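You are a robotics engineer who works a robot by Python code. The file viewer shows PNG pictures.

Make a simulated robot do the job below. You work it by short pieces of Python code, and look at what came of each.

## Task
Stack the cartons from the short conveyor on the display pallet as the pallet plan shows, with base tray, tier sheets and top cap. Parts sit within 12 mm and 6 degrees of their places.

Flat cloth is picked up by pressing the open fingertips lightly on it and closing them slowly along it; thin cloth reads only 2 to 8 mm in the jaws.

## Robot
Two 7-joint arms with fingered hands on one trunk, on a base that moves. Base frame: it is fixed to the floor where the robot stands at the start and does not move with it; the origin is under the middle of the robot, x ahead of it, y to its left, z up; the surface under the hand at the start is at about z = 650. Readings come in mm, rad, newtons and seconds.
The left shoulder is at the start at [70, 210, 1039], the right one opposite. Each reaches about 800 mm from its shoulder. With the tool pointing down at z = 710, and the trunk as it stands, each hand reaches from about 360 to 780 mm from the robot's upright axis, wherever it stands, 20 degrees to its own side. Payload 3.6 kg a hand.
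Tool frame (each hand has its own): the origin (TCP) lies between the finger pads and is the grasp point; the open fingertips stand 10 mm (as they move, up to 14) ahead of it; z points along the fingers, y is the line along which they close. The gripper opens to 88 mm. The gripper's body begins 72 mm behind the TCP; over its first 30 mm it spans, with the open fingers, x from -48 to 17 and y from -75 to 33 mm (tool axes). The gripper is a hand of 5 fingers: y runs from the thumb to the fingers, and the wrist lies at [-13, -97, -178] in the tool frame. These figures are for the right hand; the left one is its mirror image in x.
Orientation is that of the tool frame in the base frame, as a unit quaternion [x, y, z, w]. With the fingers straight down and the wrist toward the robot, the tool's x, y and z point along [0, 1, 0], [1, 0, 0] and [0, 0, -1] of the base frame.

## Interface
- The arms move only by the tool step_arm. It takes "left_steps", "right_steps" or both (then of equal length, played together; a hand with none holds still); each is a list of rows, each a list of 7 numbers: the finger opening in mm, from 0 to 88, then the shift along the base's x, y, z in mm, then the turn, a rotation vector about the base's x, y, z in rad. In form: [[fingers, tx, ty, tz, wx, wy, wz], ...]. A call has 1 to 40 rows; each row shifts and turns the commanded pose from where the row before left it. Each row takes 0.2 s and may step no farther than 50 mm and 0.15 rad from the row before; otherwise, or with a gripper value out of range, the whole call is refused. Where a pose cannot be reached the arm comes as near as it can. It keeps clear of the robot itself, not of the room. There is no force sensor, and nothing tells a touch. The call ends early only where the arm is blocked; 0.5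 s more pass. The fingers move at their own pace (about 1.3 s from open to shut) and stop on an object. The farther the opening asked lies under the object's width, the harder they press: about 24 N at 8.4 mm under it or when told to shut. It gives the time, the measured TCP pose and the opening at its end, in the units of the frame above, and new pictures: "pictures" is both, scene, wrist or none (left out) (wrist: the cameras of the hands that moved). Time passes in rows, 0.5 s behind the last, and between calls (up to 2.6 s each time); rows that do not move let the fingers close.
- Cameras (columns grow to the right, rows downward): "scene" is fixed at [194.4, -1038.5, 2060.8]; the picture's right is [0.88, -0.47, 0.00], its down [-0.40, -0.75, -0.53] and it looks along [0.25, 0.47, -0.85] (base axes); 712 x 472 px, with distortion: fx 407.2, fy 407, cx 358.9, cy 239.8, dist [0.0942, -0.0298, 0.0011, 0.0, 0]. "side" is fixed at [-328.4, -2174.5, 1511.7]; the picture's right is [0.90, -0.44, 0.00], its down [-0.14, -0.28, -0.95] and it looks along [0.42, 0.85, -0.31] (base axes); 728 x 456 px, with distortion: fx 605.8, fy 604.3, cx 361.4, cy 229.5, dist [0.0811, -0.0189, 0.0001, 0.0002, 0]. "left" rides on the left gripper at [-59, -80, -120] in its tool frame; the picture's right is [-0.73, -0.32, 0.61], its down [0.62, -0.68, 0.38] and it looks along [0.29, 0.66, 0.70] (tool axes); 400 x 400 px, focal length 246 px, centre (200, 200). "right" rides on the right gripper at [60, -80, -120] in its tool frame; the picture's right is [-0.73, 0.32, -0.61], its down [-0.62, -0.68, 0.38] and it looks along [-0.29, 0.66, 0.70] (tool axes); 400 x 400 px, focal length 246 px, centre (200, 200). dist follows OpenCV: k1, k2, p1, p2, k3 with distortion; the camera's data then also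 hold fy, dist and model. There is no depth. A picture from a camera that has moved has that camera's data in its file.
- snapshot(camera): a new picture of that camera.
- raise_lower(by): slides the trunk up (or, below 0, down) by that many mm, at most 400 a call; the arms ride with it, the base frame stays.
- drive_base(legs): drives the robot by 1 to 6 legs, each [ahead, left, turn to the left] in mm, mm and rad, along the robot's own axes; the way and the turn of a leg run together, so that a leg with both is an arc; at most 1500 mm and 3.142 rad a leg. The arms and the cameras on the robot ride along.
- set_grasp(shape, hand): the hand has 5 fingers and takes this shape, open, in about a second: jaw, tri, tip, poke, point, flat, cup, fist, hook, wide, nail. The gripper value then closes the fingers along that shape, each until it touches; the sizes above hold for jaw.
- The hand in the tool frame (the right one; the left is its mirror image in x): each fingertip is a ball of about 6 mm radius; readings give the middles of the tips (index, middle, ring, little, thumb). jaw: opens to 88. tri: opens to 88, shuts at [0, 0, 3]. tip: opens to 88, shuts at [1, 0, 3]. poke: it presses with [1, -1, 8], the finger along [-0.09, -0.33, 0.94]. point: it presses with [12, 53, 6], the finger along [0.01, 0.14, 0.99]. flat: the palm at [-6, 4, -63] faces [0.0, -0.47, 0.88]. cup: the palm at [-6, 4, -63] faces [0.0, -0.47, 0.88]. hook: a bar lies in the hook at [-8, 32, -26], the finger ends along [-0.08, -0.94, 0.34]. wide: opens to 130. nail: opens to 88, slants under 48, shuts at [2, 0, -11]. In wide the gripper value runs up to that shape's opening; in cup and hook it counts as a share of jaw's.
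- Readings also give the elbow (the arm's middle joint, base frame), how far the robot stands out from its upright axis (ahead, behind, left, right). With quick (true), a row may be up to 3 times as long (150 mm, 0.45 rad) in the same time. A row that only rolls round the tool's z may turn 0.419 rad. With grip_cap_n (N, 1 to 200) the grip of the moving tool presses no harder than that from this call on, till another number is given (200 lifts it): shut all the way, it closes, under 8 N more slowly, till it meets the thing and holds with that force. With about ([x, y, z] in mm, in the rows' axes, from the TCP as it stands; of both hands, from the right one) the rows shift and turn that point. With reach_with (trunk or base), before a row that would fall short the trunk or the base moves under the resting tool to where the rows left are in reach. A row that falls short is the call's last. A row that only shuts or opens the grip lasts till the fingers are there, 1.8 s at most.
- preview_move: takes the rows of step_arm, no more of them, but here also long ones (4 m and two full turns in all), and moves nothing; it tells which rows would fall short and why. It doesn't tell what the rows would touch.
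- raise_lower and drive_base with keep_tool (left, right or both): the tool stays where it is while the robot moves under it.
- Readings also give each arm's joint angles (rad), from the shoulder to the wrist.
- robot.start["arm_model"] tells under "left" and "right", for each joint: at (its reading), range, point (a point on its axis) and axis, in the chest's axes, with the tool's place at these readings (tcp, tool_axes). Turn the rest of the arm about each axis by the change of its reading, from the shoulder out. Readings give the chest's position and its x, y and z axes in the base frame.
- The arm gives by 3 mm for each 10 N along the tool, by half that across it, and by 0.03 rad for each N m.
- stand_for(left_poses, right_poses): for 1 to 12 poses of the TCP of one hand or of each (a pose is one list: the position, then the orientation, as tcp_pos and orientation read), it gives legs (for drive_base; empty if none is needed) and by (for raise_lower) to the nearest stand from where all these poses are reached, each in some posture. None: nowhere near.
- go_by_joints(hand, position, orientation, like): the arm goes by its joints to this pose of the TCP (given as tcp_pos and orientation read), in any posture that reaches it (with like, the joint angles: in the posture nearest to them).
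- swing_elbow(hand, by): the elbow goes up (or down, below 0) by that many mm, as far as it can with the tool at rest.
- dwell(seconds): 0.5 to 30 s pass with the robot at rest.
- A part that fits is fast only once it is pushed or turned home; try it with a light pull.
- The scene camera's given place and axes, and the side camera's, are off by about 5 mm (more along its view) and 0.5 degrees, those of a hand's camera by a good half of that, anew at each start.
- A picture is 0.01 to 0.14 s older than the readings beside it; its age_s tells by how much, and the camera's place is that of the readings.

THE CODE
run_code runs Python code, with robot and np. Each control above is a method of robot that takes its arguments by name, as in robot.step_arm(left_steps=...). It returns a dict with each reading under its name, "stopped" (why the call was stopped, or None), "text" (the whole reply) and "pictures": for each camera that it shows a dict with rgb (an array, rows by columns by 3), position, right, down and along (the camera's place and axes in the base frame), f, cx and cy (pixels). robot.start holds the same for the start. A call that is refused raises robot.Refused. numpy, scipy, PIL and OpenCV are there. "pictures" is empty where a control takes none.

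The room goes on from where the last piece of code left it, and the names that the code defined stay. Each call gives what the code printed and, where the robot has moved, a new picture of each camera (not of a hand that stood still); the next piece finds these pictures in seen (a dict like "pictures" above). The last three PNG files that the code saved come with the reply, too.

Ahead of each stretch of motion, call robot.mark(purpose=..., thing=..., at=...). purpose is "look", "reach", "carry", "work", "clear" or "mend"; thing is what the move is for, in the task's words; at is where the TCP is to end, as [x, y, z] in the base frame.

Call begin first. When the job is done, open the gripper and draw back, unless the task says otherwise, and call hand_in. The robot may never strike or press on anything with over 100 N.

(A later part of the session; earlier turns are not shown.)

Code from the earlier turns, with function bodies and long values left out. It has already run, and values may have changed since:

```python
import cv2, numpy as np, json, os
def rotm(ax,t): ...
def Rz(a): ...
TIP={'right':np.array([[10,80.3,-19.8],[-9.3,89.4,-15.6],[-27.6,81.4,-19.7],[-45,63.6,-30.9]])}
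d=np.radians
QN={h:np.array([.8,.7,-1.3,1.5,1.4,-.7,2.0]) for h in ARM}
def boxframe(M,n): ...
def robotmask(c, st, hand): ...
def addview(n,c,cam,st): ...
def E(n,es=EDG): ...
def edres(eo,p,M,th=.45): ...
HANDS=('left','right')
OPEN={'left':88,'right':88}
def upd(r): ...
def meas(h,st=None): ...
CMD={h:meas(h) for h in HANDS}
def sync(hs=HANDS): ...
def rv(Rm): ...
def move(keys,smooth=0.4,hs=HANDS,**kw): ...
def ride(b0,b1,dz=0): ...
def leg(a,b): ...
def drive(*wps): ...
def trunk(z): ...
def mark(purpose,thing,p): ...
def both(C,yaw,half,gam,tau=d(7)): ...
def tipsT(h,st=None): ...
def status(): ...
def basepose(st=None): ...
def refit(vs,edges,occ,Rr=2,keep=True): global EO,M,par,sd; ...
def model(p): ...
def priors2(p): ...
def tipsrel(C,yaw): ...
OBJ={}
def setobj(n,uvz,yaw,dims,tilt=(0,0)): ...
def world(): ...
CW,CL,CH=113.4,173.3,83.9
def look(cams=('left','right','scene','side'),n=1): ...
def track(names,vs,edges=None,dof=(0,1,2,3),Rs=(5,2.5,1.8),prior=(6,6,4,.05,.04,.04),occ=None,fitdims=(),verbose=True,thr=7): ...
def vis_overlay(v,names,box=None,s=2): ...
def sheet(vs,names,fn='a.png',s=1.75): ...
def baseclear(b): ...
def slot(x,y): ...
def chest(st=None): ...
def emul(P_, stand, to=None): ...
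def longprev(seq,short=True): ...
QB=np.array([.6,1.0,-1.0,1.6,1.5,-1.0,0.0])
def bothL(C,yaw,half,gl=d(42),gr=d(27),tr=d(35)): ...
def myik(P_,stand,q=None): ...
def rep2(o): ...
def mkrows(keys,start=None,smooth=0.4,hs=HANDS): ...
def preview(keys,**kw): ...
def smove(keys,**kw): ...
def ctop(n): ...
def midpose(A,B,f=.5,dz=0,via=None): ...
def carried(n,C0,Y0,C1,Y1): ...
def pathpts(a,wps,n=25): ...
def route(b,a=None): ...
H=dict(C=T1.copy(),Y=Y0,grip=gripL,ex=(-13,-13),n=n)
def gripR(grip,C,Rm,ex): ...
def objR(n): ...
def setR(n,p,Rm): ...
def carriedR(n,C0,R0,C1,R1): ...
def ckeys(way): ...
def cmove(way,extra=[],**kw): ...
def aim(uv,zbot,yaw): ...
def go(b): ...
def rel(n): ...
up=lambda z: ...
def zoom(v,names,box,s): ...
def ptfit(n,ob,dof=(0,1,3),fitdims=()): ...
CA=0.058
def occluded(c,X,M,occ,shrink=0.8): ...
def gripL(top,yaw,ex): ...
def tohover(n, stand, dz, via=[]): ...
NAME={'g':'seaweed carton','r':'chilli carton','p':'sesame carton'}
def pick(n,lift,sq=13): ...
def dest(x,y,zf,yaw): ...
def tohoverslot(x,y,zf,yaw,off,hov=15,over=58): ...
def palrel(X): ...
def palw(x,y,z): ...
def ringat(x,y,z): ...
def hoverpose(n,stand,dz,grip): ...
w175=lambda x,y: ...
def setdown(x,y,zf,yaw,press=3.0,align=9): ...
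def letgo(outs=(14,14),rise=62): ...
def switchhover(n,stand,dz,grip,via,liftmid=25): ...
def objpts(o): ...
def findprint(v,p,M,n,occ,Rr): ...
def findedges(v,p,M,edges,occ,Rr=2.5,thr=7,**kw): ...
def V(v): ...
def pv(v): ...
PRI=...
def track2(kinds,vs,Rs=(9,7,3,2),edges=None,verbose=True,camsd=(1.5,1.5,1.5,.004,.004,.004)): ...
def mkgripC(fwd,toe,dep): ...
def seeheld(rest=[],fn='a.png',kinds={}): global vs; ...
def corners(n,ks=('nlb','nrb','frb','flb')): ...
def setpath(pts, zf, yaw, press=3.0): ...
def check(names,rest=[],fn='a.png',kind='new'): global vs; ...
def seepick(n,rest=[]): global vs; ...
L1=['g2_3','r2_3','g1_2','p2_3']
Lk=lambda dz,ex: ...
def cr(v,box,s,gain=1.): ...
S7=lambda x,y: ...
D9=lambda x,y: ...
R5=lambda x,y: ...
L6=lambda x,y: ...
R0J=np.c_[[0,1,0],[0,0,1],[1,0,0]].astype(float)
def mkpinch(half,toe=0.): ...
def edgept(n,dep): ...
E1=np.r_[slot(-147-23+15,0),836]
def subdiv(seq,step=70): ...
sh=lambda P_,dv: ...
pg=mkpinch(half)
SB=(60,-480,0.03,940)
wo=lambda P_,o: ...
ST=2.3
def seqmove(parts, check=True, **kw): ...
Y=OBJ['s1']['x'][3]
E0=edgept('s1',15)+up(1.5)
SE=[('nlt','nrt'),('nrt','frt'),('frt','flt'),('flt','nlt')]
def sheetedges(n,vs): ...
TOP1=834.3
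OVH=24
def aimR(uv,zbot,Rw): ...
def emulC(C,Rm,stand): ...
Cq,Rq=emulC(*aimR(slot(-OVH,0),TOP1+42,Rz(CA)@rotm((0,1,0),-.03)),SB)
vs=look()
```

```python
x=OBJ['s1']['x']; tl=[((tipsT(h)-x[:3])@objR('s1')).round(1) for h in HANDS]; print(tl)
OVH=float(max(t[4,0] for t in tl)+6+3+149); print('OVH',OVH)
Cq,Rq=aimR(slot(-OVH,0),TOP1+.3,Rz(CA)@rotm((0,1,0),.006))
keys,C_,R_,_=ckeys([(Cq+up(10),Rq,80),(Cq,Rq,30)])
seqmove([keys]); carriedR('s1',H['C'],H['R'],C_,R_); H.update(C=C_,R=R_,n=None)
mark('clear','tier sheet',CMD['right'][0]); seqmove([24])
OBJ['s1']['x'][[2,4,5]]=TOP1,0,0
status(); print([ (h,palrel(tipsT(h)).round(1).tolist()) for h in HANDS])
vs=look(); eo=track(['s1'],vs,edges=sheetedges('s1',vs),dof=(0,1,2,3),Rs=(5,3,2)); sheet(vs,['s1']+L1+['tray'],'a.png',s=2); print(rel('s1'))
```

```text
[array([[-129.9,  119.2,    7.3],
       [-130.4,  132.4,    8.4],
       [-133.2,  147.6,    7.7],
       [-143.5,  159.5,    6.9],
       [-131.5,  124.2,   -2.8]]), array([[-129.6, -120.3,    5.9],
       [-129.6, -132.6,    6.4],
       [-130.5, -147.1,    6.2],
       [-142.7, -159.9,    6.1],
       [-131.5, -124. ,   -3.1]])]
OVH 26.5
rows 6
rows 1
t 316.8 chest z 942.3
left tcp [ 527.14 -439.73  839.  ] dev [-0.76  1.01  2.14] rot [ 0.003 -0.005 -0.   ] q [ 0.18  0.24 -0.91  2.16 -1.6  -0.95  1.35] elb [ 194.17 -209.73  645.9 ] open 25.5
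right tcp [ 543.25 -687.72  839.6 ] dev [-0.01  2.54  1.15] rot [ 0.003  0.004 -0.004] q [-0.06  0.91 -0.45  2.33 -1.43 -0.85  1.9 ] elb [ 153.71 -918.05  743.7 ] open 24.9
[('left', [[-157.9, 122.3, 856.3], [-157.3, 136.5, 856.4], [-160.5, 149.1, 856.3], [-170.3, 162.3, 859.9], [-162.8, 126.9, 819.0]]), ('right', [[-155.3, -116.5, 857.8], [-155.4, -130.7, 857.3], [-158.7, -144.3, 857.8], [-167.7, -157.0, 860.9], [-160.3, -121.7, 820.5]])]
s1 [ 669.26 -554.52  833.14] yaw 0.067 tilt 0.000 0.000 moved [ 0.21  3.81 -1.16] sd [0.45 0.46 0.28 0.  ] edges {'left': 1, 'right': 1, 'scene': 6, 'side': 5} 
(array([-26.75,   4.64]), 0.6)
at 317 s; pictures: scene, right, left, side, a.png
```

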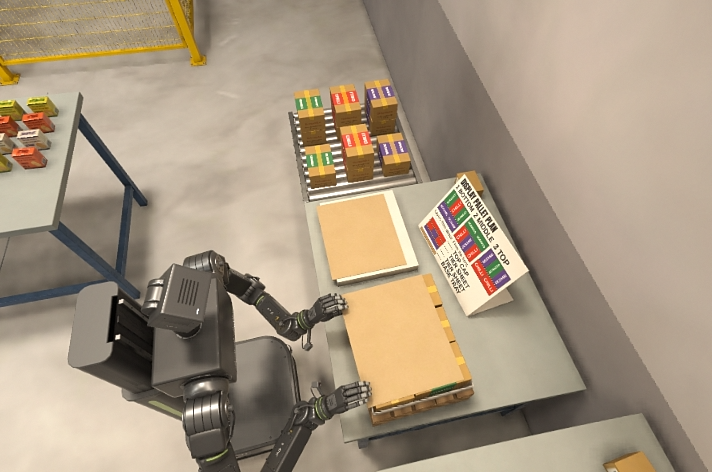

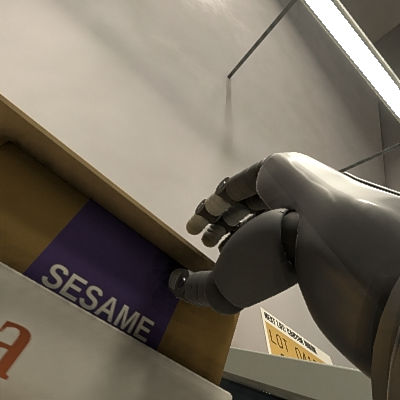

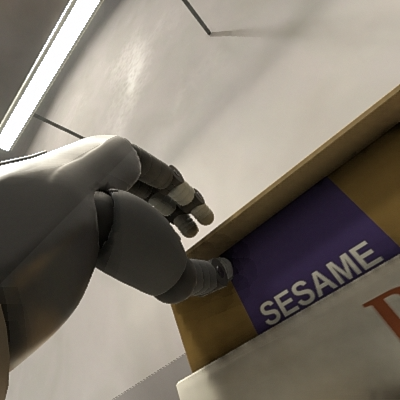

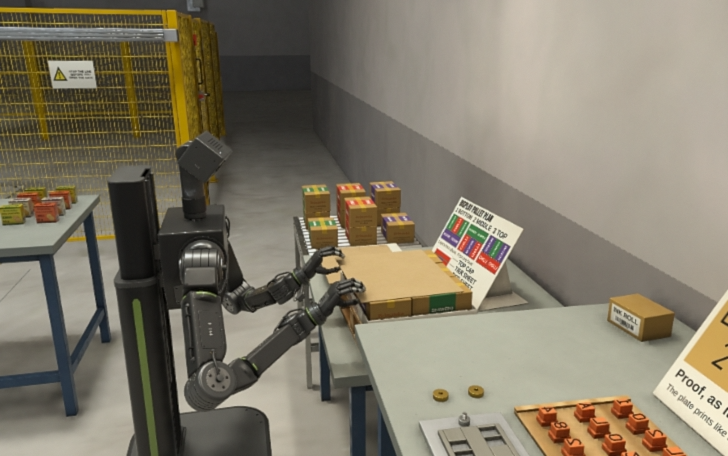

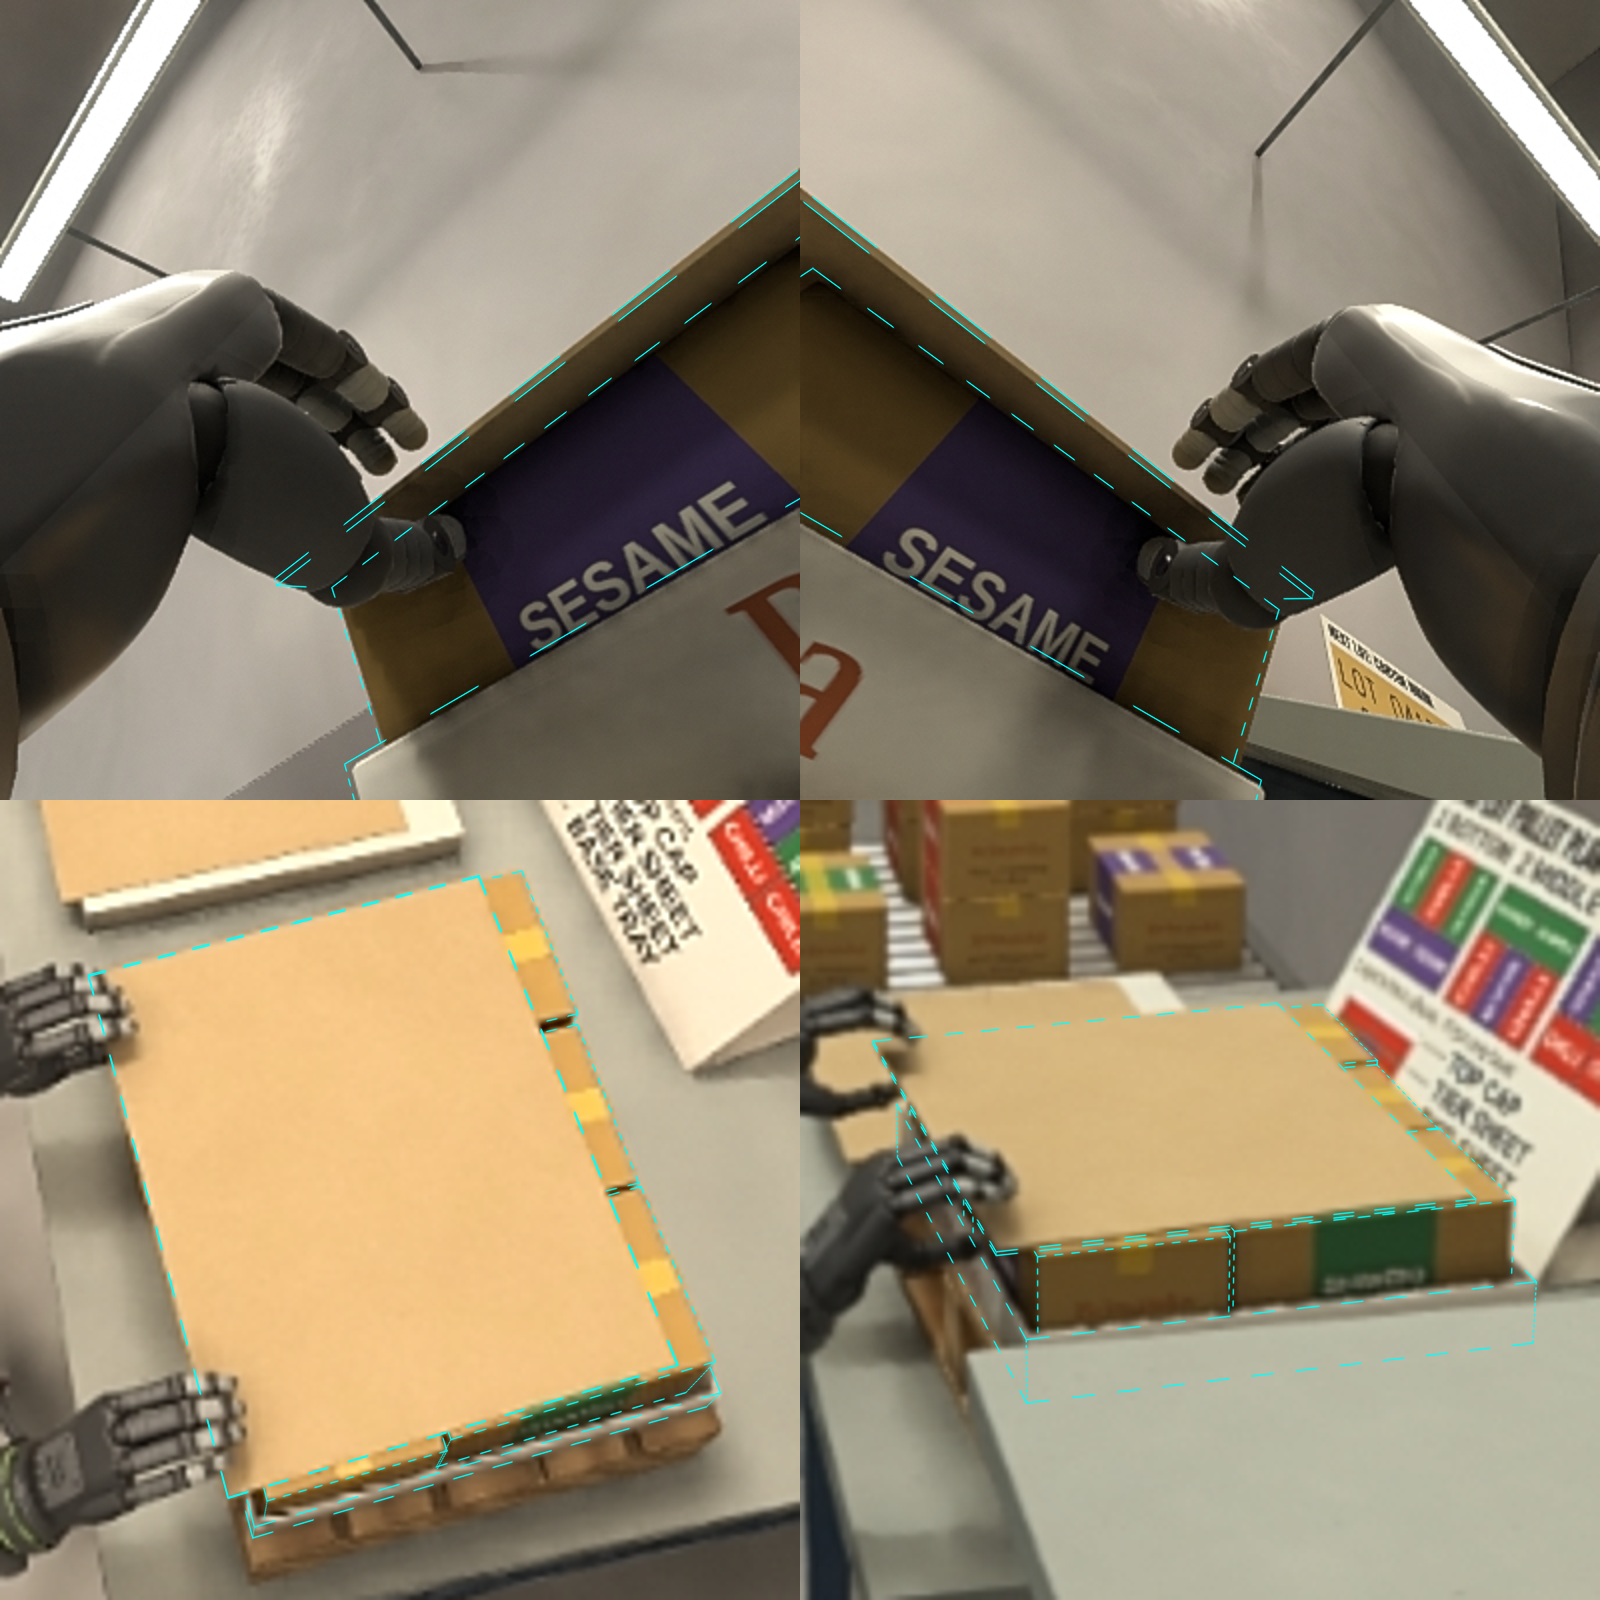

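```python
def tiplocal(h):
    p,Rm=meas(h); return ((tipsT(h)[:2].mean(0))-p)@Rm
def pushpose(TL,x,dy,z,pitch,ys):
    o={}
    for h in HANDS:
        Rm=Rz(CA)@rotm((0,1,0),-pitch)@R0J; o[h]=(palw(x,ys[h]+dy,z)-Rm@TL[h],Rm)
    return o
sync(); TL={h:tiplocal(h) for h in HANDS}; ys={h:palrel(tipsT(h)[:2].mean(0))[0,1] for h in HANDS}; print(TL,ys)
zs=836.3; fin=pushpose(TL,-153,-3,zs,-.3,ys)
mark('work','tier sheet',fin['right'][0])
smove([(pushpose(TL,-181,0,zs+15,-.18,ys),90),(pushpose(TL,-185,0,zs,-.3,ys),70),(pushpose(TL,-176,0,zs,-.3,ys),45),(fin,35)])
status(); print([ (h,palrel(tipsT(h)).round(1).tolist()) for h in HANDS])
OBJ['s1']['x'][:2]=slot(-2,1)
vs=look(); eo=track(['s1'],vs,edges=sheetedges('s1',vs),dof=(0,1,3),Rs=(5,3,2)); sheet(vs,['s1']+L1+['tray'],'a.png',s=2); print(rel('s1'))
```

```text
{'left': array([ 2.1 , 17.7 ,  3.05]), 'right': array([-2.4, 18.3,  2.9])} {'left': np.float64(129.41837015498191), 'right': np.float64(-123.62287436649562)}
rows 10 every row is in reach
t 319.3 chest z 941.2
left tcp [ 526.44 -442.73  820.7 ] dev [-1.93 -0.15  0.41] rot [ 0.002  0.    -0.   ] q [ 0.13  0.18 -0.87  2.24 -1.33 -0.95  1.07] elb [ 182.38 -232.06  640.  ] open 25.8
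right tcp [ 542.85 -689.6   817.9 ] dev [ 0.59  1.14 -1.77] rot [ 0.003 -0.006 -0.   ] q [-0.08  0.98 -0.43  2.41 -1.11 -0.86  1.71] elb [ 150.93 -933.    757.5 ] open 24.2
[('left', [[-154.8, 119.8, 837.6], [-154.8, 132.8, 836.6], [-157.6, 146.0, 837.4], [-166.5, 159.2, 843.0], [-167.8, 124.1, 801.2]]), ('right', [[-152.4, -118.5, 834.9], [-152.5, -132.7, 834.3], [-155.7, -146.3, 835.4], [-163.9, -159.0, 840.0], [-163.8, -123.6, 799.8]])]
s1 [ 692.89 -557.53  833.14] yaw 0.068 tilt 0.000 0.000 moved [-0.56 -1.62  0.  ] sd [0.54 0.48 0.01] edges {'left': 1, 'right': 1, 'scene': 6, 'side': 5} 
(array([-3.33,  0.31]), 0.7)
at 319 s; pictures: scene, right, left, side, a.png
```

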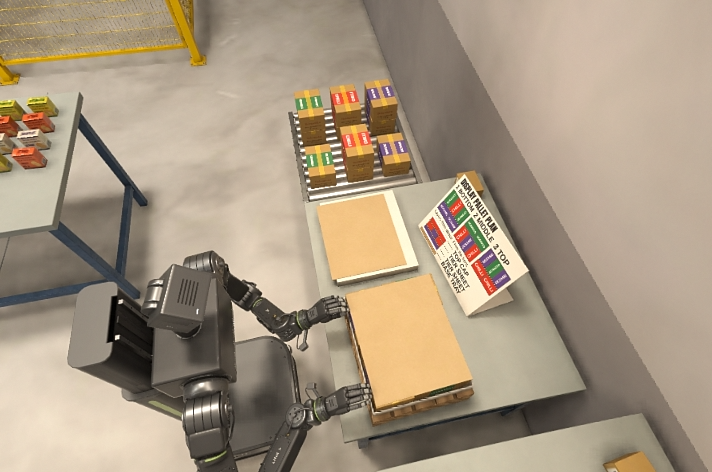

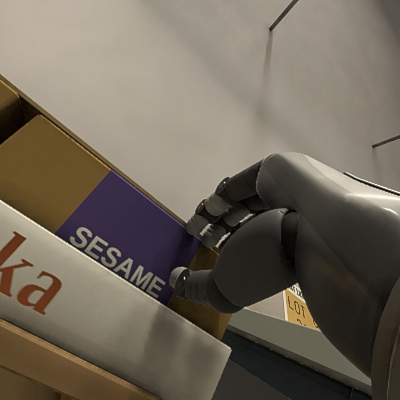

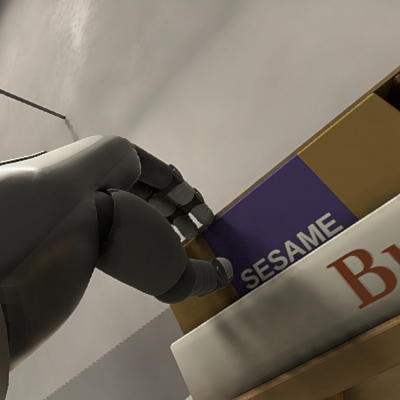

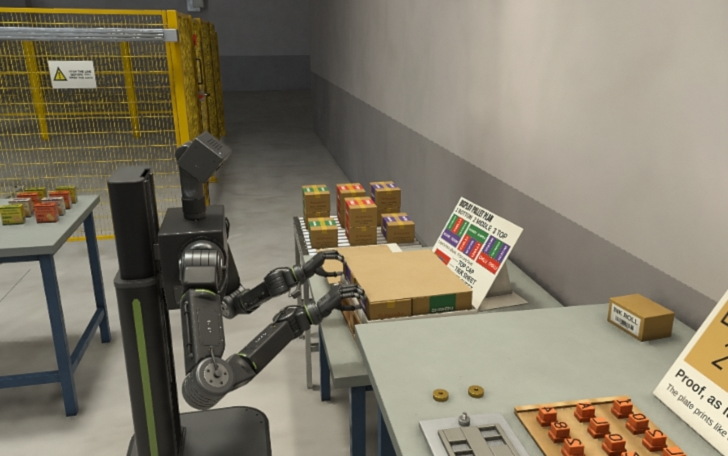

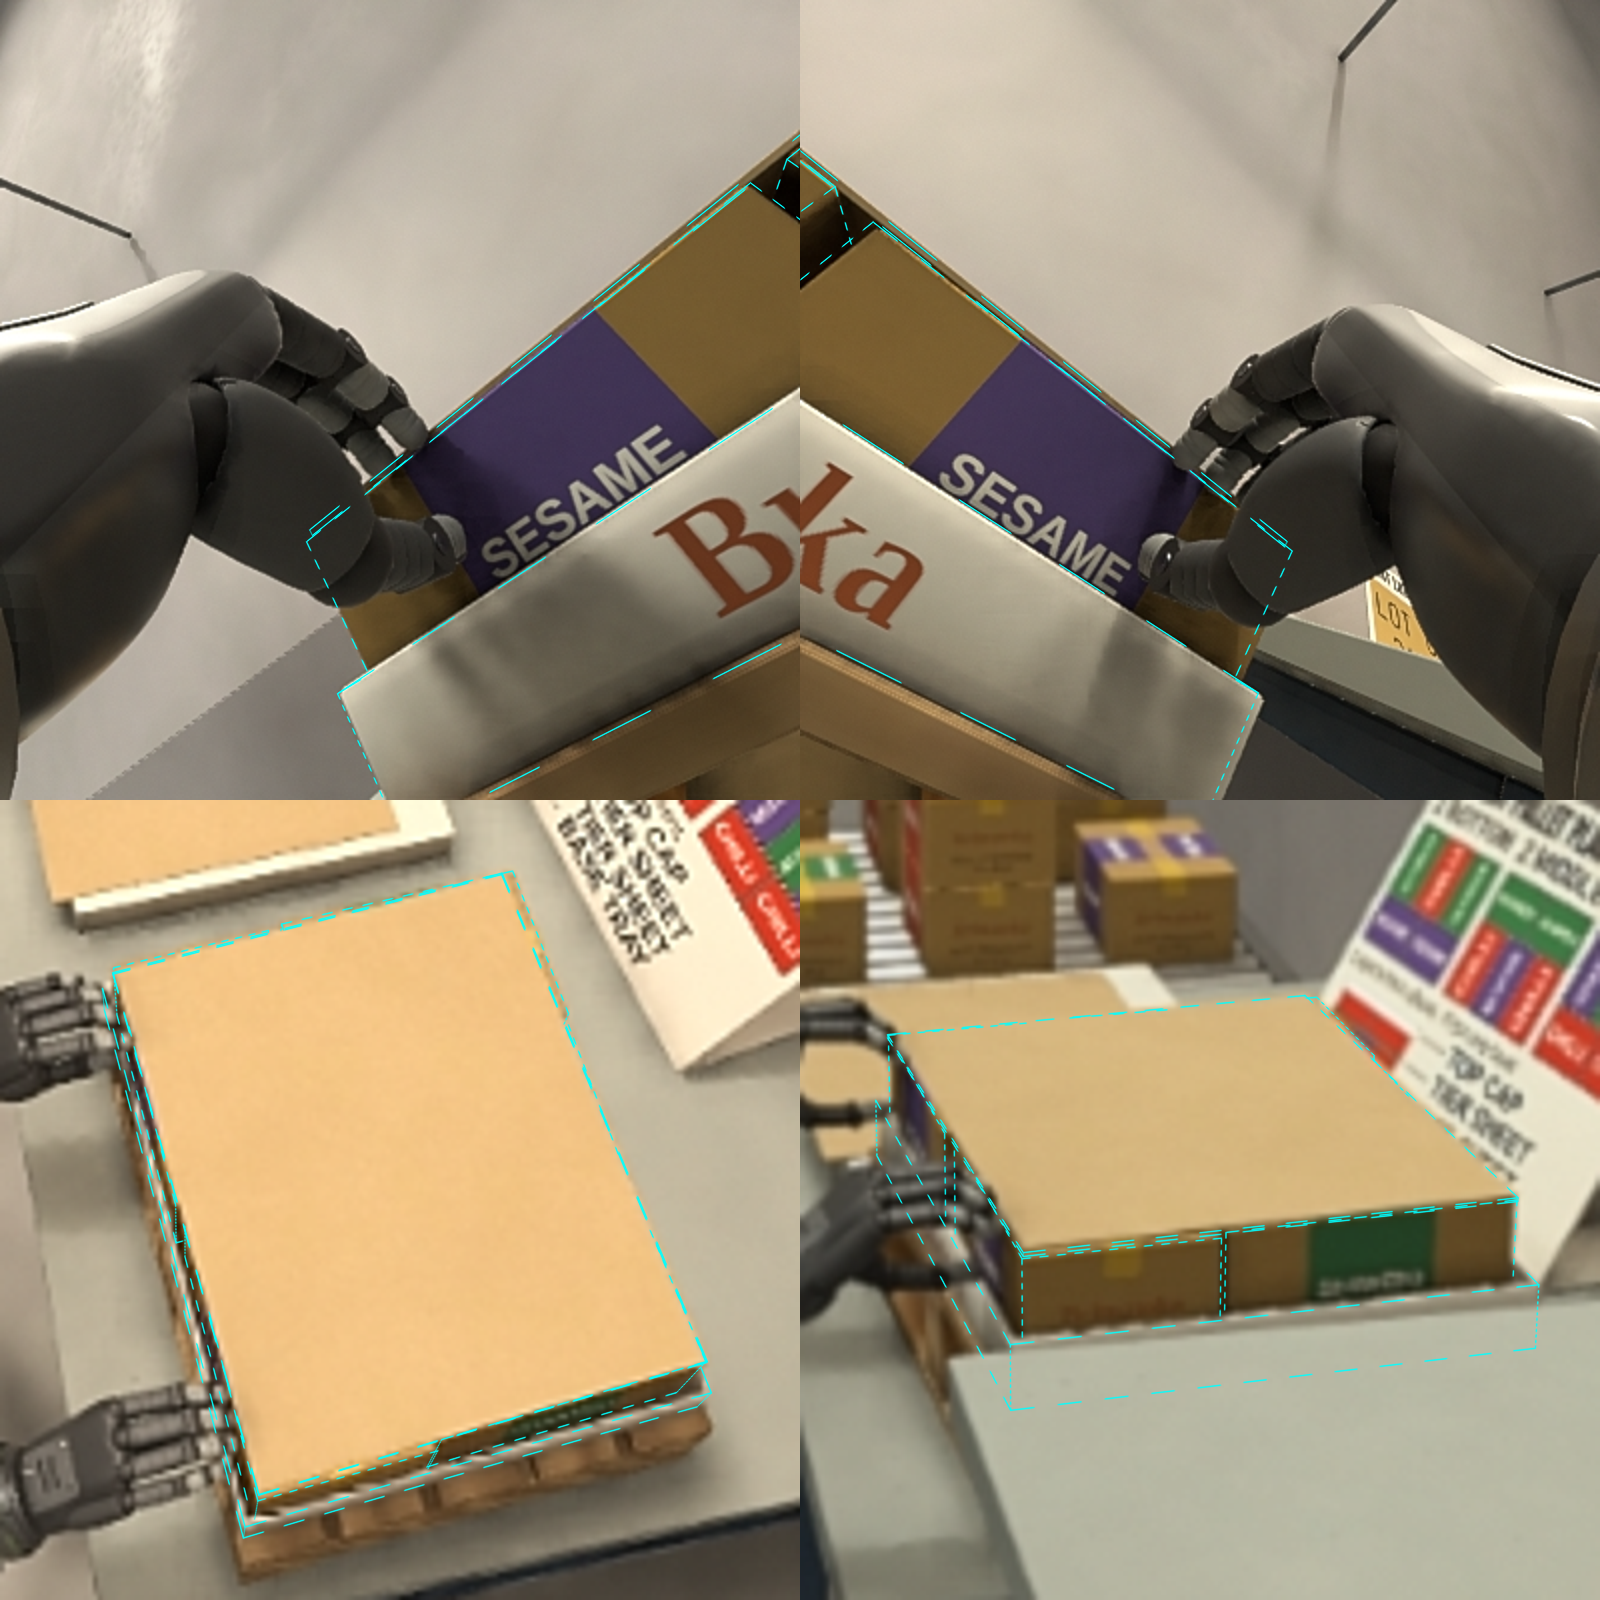

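```python
FL2=835.6; ya=CA-np.pi/2
print(QB,PRI)
def ikrep(P_,st,q=None):
    o=myik(P_,st,q); return ' '.join('%s e%.0f m%.2f(j%d) ez%.0f'%(h[0],v[1],v[2].min(),v[2].argmin()+1,v[3][3][2]) for h,v in o.items())
QA={'left':QN['left'],'right':QN['right']}
gC=mkgripC(4.5,.025,25)
for cz in (1215,1240,1268):
    print('chest',cz)
    for n,st,g,q in (('r1_2',(145,250,0),gripL,None),('p2_2',(190,510,0),gripL,None),('r2_2',(145,510,0),gripL,None),('g2_2',(55,540,0),gC,QA),('g1_1',(55,270,0),gC,QA)):
        print('  ',n,ikrep(g(ctop(n),0,0),(*st,cz),q),'|',ikrep(g(np.r_[ctop(n)[:2],FL2+CH+60],0,0),(*st,cz),q))
    for y,st in ((-118,(175,-395,d(-35))),(0,(175,-285,d(-37))),(118,(175,-190,d(-40)))):
        T=np.r_[slot(-58.7,y),FL2+CH]; print('   L',y,ikrep(gripL(T,ya,0),(*st,cz)),'|',ikrep(gripL(T+up(62),ya,15),(*st,cz)))
    for y,st in ((-88.7,(200,-520,d(-4))),(88.7,(200,-350,d(-4)))):
        T=np.r_[slot(88.7,y),FL2+CH]; print('   C',y,ikrep(gC(T,CA,0),(*st,cz),QA),'|',ikrep(gC(T+up(110),CA,15),(*st,cz),QA))
for h in HANDS:
    p,Rm=gC([0,0,0],0,0)[h]; print(h,(TIP[h]@Rm.T+p).round(1).tolist(),'wrist',p+Rm@[-13 if h=='right' else 13,-97,-178],'cam',p+Rm@[60 if h=='right' else -60,-80,-120])
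```

```text
[ 0.6  1.  -1.   1.6  1.5 -1.   0. ] {'held': (8, 8, 6, 0.05, 0.06, 0.06), 'new': (6, 6, 0.01, 0.05, 0.0001, 0.0001), 'rest': (1.2, 1.2, 0.01, 0.01, 0.0001, 0.0001), 'pick': (2.5, 2.5, 1.0, 0.02, 0.0001, 0.0001)}
chest 1215
   r1_2 l e0 m0.78(j6) ez-225 r e0 m0.42(j6) ez-120 | l e0 m0.51(j4) ez-143 r e0 m0.37(j6) ez22
   p2_2 l e0 m0.89(j2) ez-177 r e0 m0.52(j6) ez-129 | l e0 m0.67(j6) ez-109 r e0 m0.38(j6) ez-12
   r2_2 l e0 m0.78(j6) ez-227 r e0 m0.42(j6) ez-121 | l e0 m0.51(j4) ez-145 r e0 m0.37(j6) ez22
   g2_2 l e0 m0.54(j4) ez-249 r e0 m0.56(j4) ez-272 | l e0 m0.23(j4) ez-160 r e0 m0.25(j4) ez-180
   g1_1 l e0 m0.81(j4) ez-261 r e0 m0.79(j2) ez-286 | l e0 m0.22(j4) ez-156 r e0 m0.25(j4) ez-182
   L -118 l e0 m0.27(j6) ez-105 r e0 m0.26(j6) ez88 | l e0 m0.21(j6) ez-68 r e0 m0.29(j6) ez148
   L 0 l e0 m0.30(j6) ez-107 r e0 m0.26(j6) ez88 | l e0 m0.25(j6) ez-70 r e0 m0.29(j6) ez148
   L 118 l e0 m0.33(j6) ez-107 r e0 m0.25(j6) ez86 | l e0 m0.28(j6) ez-71 r e0 m0.28(j6) ez148
   C -88.7 l e0 m0.30(j6) ez-241 r e0 m0.78(j6) ez-121 | l e0 m0.22(j6) ez-132 r e0 m0.63(j6) ez-64
   C 88.7 l e0 m0.29(j6) ez-245 r e0 m0.77(j4) ez-123 | l e0 m0.20(j7) ez-132 r e0 m0.63(j6) ez-65
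chest 1240
   r1_2 l e0 m0.85(j6) ez-232 r e0 m0.44(j6) ez-142 | l e0 m0.54(j4) ez-161 r e0 m0.38(j6) ez1
   p2_2 l e0 m0.84(j2) ez-187 r e0 m0.54(j2) ez-140 | l e0 m0.70(j6) ez-123 r e0 m0.39(j6) ez-31
   r2_2 l e0 m0.84(j6) ez-233 r e0 m0.44(j6) ez-142 | l e0 m0.54(j4) ez-163 r e0 m0.38(j6) ez1
   g2_2 l e0 m0.62(j4) ez-255 r e0 m0.64(j4) ez-277 | l e0 m0.26(j4) ez-181 r e0 m0.28(j4) ez-204
   g1_1 l e0 m0.91(j4) ez-264 r e0 m0.78(j2) ez-287 | l e0 m0.26(j4) ez-176 r e0 m0.28(j4) ez-207
   L -118 l e0 m0.27(j6) ez-118 r e0 m0.25(j6) ez63 | l e0 m0.22(j6) ez-81 r e0 m0.28(j3) ez126
   L 0 l e0 m0.30(j6) ez-120 r e0 m0.25(j6) ez63 | l e0 m0.26(j6) ez-84 r e0 m0.28(j6) ez127
   L 118 l e0 m0.34(j6) ez-121 r e0 m0.23(j6) ez61 | l e0 m0.29(j6) ez-84 r e0 m0.27(j6) ez126
   C -88.7 l e0 m0.35(j6) ez-255 r e0 m0.82(j6) ez-132 | l e0 m0.22(j6) ez-161 r e0 m0.66(j6) ez-77
   C 88.7 l e0 m0.34(j6) ez-259 r e0 m0.82(j4) ez-134 | l e0 m0.21(j6) ez-162 r e0 m0.66(j6) ez-78
chest 1268
   r1_2 l e0 m0.92(j6) ez-237 r e0 m0.47(j6) ez-164 | l e0 m0.59(j6) ez-179 r e0 m0.38(j6) ez-24
   p2_2 l e0 m0.77(j2) ez-198 r e0 m0.32(j4) ez-145 | l e0 m0.74(j6) ez-137 r e0 m0.41(j6) ez-53
   r2_2 l e0 m0.92(j6) ez-238 r e0 m0.47(j6) ez-164 | l e0 m0.58(j6) ez-180 r e0 m0.38(j6) ez-24
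   g2_2 l e0 m0.70(j4) ez-260 r e0 m0.72(j6) ez-281 | l e0 m0.30(j4) ez-202 r e0 m0.32(j4) ez-227
   g1_1 l e0 m0.95(j2) ez-266 r e0 m0.76(j2) ez-288 | l e0 m0.30(j4) ez-197 r e0 m0.32(j6) ez-230
   L -118 l e0 m0.26(j6) ez-131 r e0 m0.24(j6) ez35 | l e0 m0.22(j6) ez-96 r e0 m0.26(j3) ez101
   L 0 l e0 m0.30(j6) ez-134 r e0 m0.23(j6) ez34 | l e0 m0.26(j6) ez-99 r e0 m0.27(j6) ez101
   L 118 l e0 m0.34(j6) ez-135 r e0 m0.21(j6) ez32 | l e0 m0.30(j6) ez-99 r e0 m0.26(j6) ez99
   C -88.7 l e0 m0.42(j6) ez-266 r e0 m0.86(j6) ez-145 | l e0 m0.24(j6) ez-192 r e0 m0.70(j6) ez-91
   C 88.7 l e0 m0.41(j6) ez-270 r e0 m0.87(j6) ez-146 | l e0 m0.22(j6) ez-194 r e0 m0.70(j6) ez-92
left [[28.5, 94.7, 0.8], [20.8, 93.0, -19.5], [1.2, 92.6, -25.0], [-25.8, 95.3, -21.3]] wrist [-141.16  173.92  148.9 ] cam [-59.68 131.11 171.48]
right [[28.5, -94.7, 0.8], [20.8, -93.0, -19.5], [1.2, -92.6, -25.0], [-25.8, -95.3, -21.3]] wrist [-141.16 -173.92  148.9 ] cam [ -59.68 -131.11  171.48]
at 319 s; pictures: none, as the robot has not moved
```

```python
back=pushpose(TL,-170,-3,zs+8,-.3,ys)
mark('clear','tier sheet',back['right'][0]); smove([(back,70)])
n='r1_2'; ST_=(145,250,0,1250)
mark('reach',NAME[n[0]],gripL(ctop(n),0,0)['right'][0])
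trunk(1250)
for h in HANDS: upd(robot.set_grasp(shape='flat',hand=h)); OPEN[h]=88
C,Q=hoverpose(n,ST_,80,gripL); hov=gripR(gripL,C,Q,18)
print([(h,np.linalg.norm(rv(hov[h][1]@CMD[h][1].T)),hov[h][0],CMD[h][0]) for h in HANDS])
ok=preview([(midpose(CMD,hov,.5,10),230),(hov,230)])
if ok:
    move([(midpose(CMD,hov,.5,10),230),(hov,230)]); H.update(C=C,R=Q,ex=np.array([18.,18.]),n=None,grip=gripL)
    go(ST_); status(); seepick(n,['g1_1','p1_1','r2_2']); sheet(vs,[n,'g1_1','p1_1','r2_2'])
```

```text
rows 4 every row is in reach
[('left', np.float64(2.2229045087744947), array([ 606.52, -349.4 ,  933.11]), array([ 511.4 , -443.54, 1137.39])), ('right', np.float64(1.8237783191422123), array([ 602.76, -603.39,  887.83]), array([ 525.29, -691.69, 1136.77]))]
rows 18 every row is in reach
route [[145.0, 250.0, 0.0]] t 331.5
base [153.009 236.243  -0.021] t 335.6
t 335.6 chest z 1250.1
left tcp [702.9  337.23 932.8 ] dev [-0.51 -0.08 -0.31] rot [-0.001 -0.001  0.005] q [ 0.16  0.27 -0.14  1.8   0.72 -1.1   1.63] elb [303.92 517.45 959.6 ] open 0.0
right tcp [687.31  84.81 885.6 ] dev [-1.49  1.1  -2.23] rot [0.003 0.001 0.004] q [ 1.01  0.64 -1.35  1.68  0.8  -1.17 -0.25] elb [ 440.27 -139.96 1117.  ] open 80.6
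r1_2 [716.33 300.79 736.57] yaw 0.000 tilt 0.000 0.000 moved [ 0.39 -0.69  0.44] sd [0.3 0.5 0.3] [9, 9, 4, 8]
g1_1 [551.31 301.44 651.42] yaw -0.022 tilt 0.000 0.000 moved [ 0.   -0.39  0.11] sd [0.3 0.5 0.4] [8, 4, 2, 13]
p1_1 [881.46 302.24 651.5 ] yaw -0.014 tilt 0.000 0.000 moved [ 0.13  1.96 -0.64] sd [0.4 0.5 0.4] [11, 6, 12, 9]
r2_2 [716.25 561.   736.49] yaw 0.004 tilt 0.000 0.000 moved [0.39 1.69 0.44] sd [0.6 0.6 0.7] [4, 0, 3, 3]
 cams {'left': [-0.4, 0.4, 1.4, 0.1, 0.7, -0.5], 'right': [-0.1, -0.7, -0.1, 0.2, -0.8, -0.5]}
at 336 s; pictures: scene, right, left, side, a.png
```

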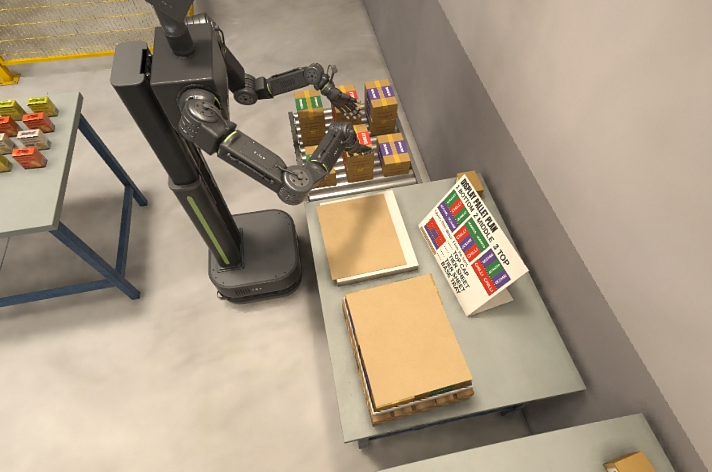

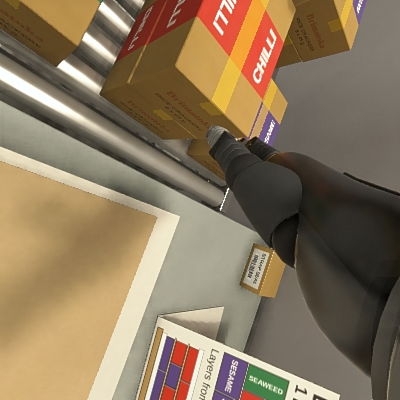

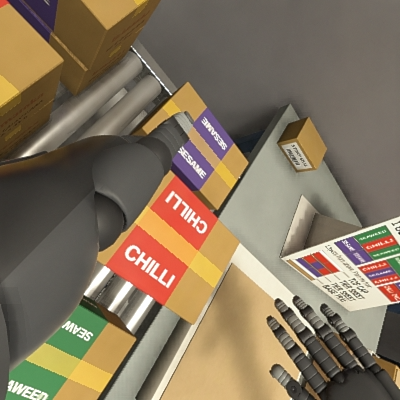

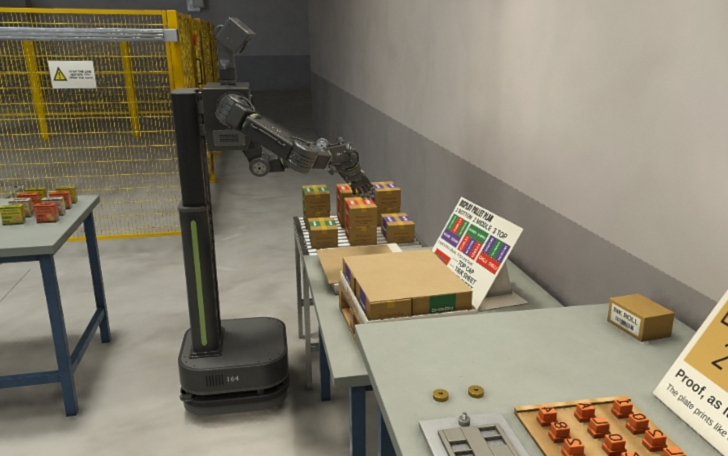

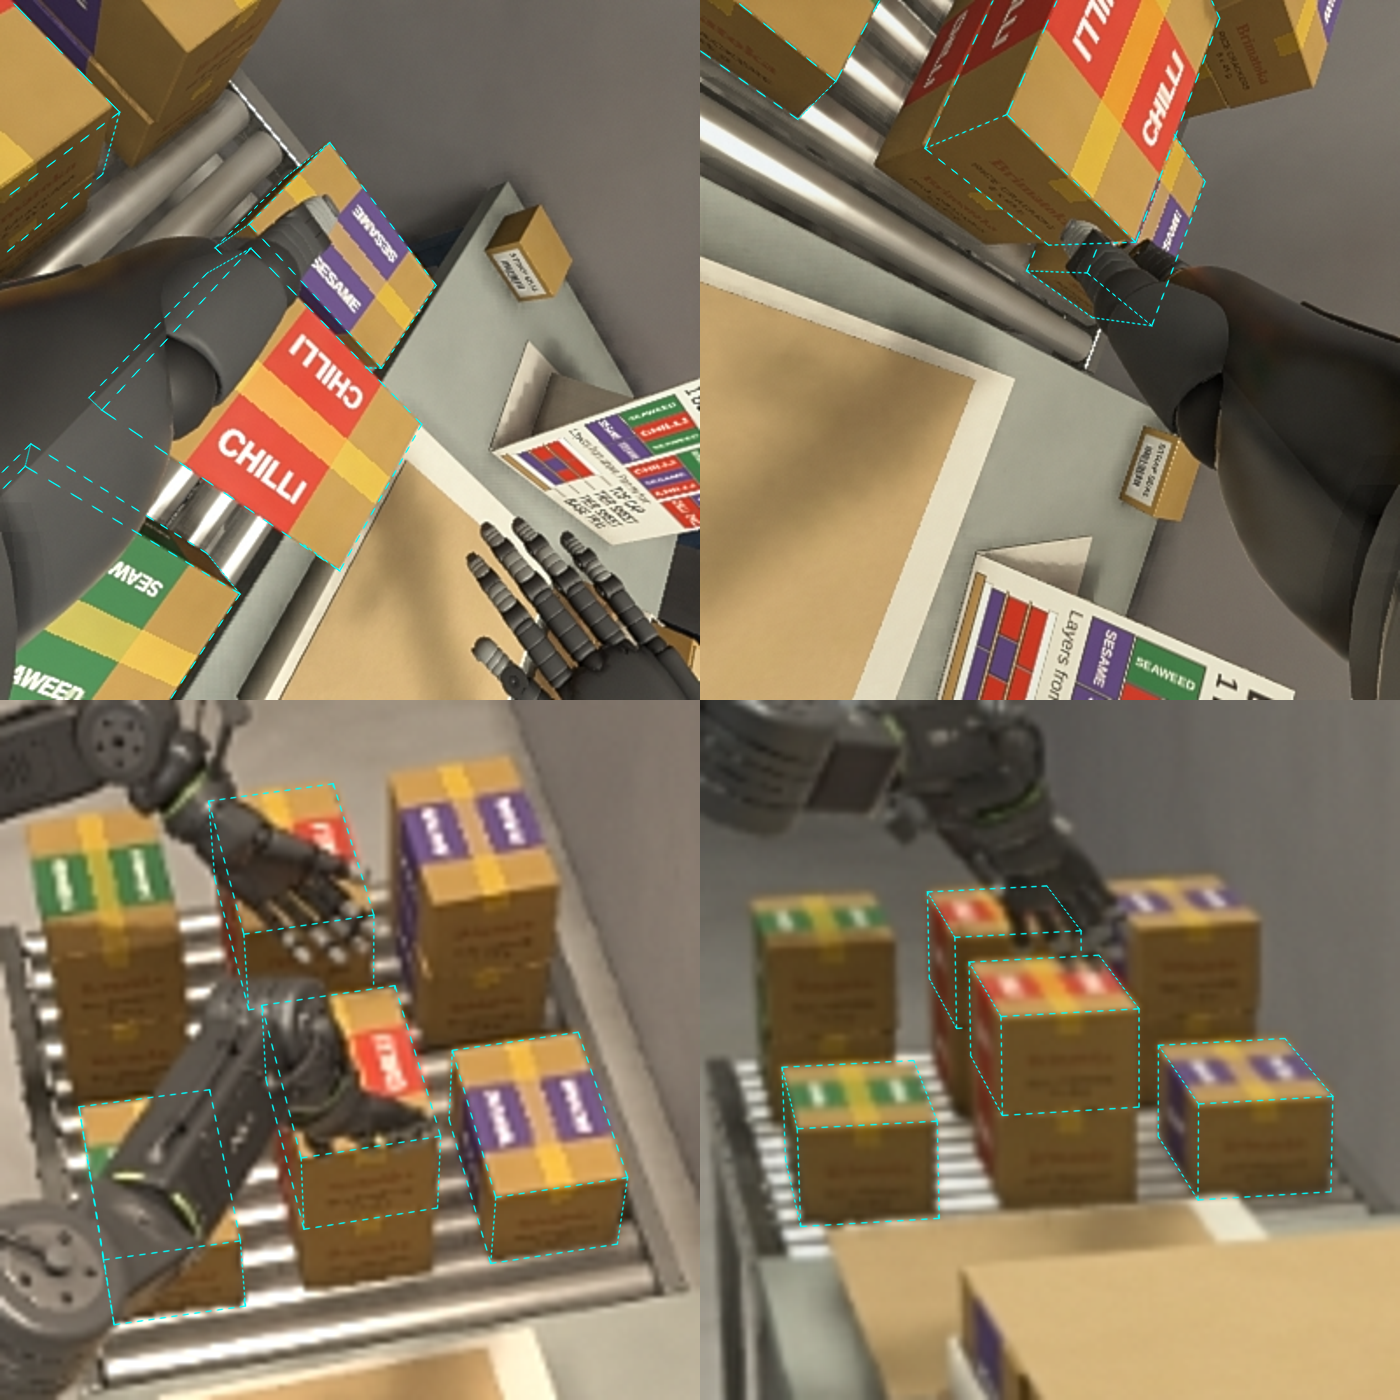

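```python
def fetch(n,x,y,zf,yaw,stand,sq,over=55,clear=835,dzt=0):
    sync(); T0=ctop(n); Y0=OBJ[n]['x'][3]; R0=Rz(Y0); gp=H['grip']
    mark('reach',NAME[n[0]],gp(T0,Y0,0)['right'][0])
    smove([(gp(T0+up(50),Y0,17),160),(gp(T0+up(6),Y0,12),130),(gp(T0,Y0,4),60),(gp(T0,Y0,-sq),35)])
    H.update(C=T0,R=R0,ex=np.array([-sq,-sq],float),n=n)
    dest(x,y,zf,yaw); mark('carry',NAME[n[0]],H['dest'])
    Cq,Rq=emulC(*aim(slot(x,y),zf+over-dzt,yaw),stand); hz=max(clear-OBJ[n]['x'][2],30)
    cmove([(T0+up(12),R0,55),(T0+up(hz),R0,140),(Cq,Rq,160)])
SP=(175,-395,d(-35),1250)
fetch(n,-58.7,-118,FL2,ya,SP,10)
status(); seeheld(['r1_1','r2_2'])
```

```text
rows 8 every row is in reach
rows 13 every row is in reach
t 341.1 chest z 1250.7
left tcp [ 720.59  306.1  1007.3 ] dev [ 6.51  5.07 -2.48] rot [ 0.012 -0.02   0.02 ] q [ 0.89  0.48 -0.69  1.17  1.65 -1.39  0.89] elb [ 460.73  564.49 1090.6 ] open 0.0
right tcp [547.34 186.3  963.3 ] dev [-3.36 -2.75 -1.2 ] rot [-0.01   0.013 -0.009] q [ 1.76  0.19 -2.07  1.98  1.27 -1.42  1.41] elb [ 516.99  -13.35 1294.2 ] open 0.0
r1_2 [702.86 265.85 888.05] yaw -0.917 tilt 0.012 0.008 moved [ 3.85  3.48 -2.55] sd [0.3 0.6 0.4] [11, 11, 12, 11]
r1_1 [715.95 300.94 652.15] yaw -0.017 tilt 0.000 0.000 moved [-0.19  0.93  0.  ] sd [0.3 0.6 0. ] [1, 12, 11, 11]
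r2_2 [716.04 562.88 736.49] yaw -0.001 tilt 0.000 0.000 moved [-0.2   1.88  0.  ] sd [0.5 0.8 0. ] [0, 0, 5, 4]
 cams {'left': [0.9, -0.9, 2.1, -1.3, 3.8, 0.1], 'right': [-1.1, 1.1, -0.7, 0.9, 0.9, 0.4]}
 in clamp [ 0.77  5.11 -2.56] [0.001 0.015 0.006] devs [[-0.1, 8.3, -2.5], [0.2, -4.3, -1.2]]
 tips [[[26.0, 90.1, -8.0], [19.4, 89.6, -27.6], [-0.8, 89.8, -34.1], [-28.8, 92.2, -34.0]], [[-12.1, -91.5, -26.7], [8.8, -91.9, -25.4], [21.5, -101.9, -12.4], [27.7, -117.1, 11.0]]]
at 341 s; pictures: scene, right, left, side, a.png
```

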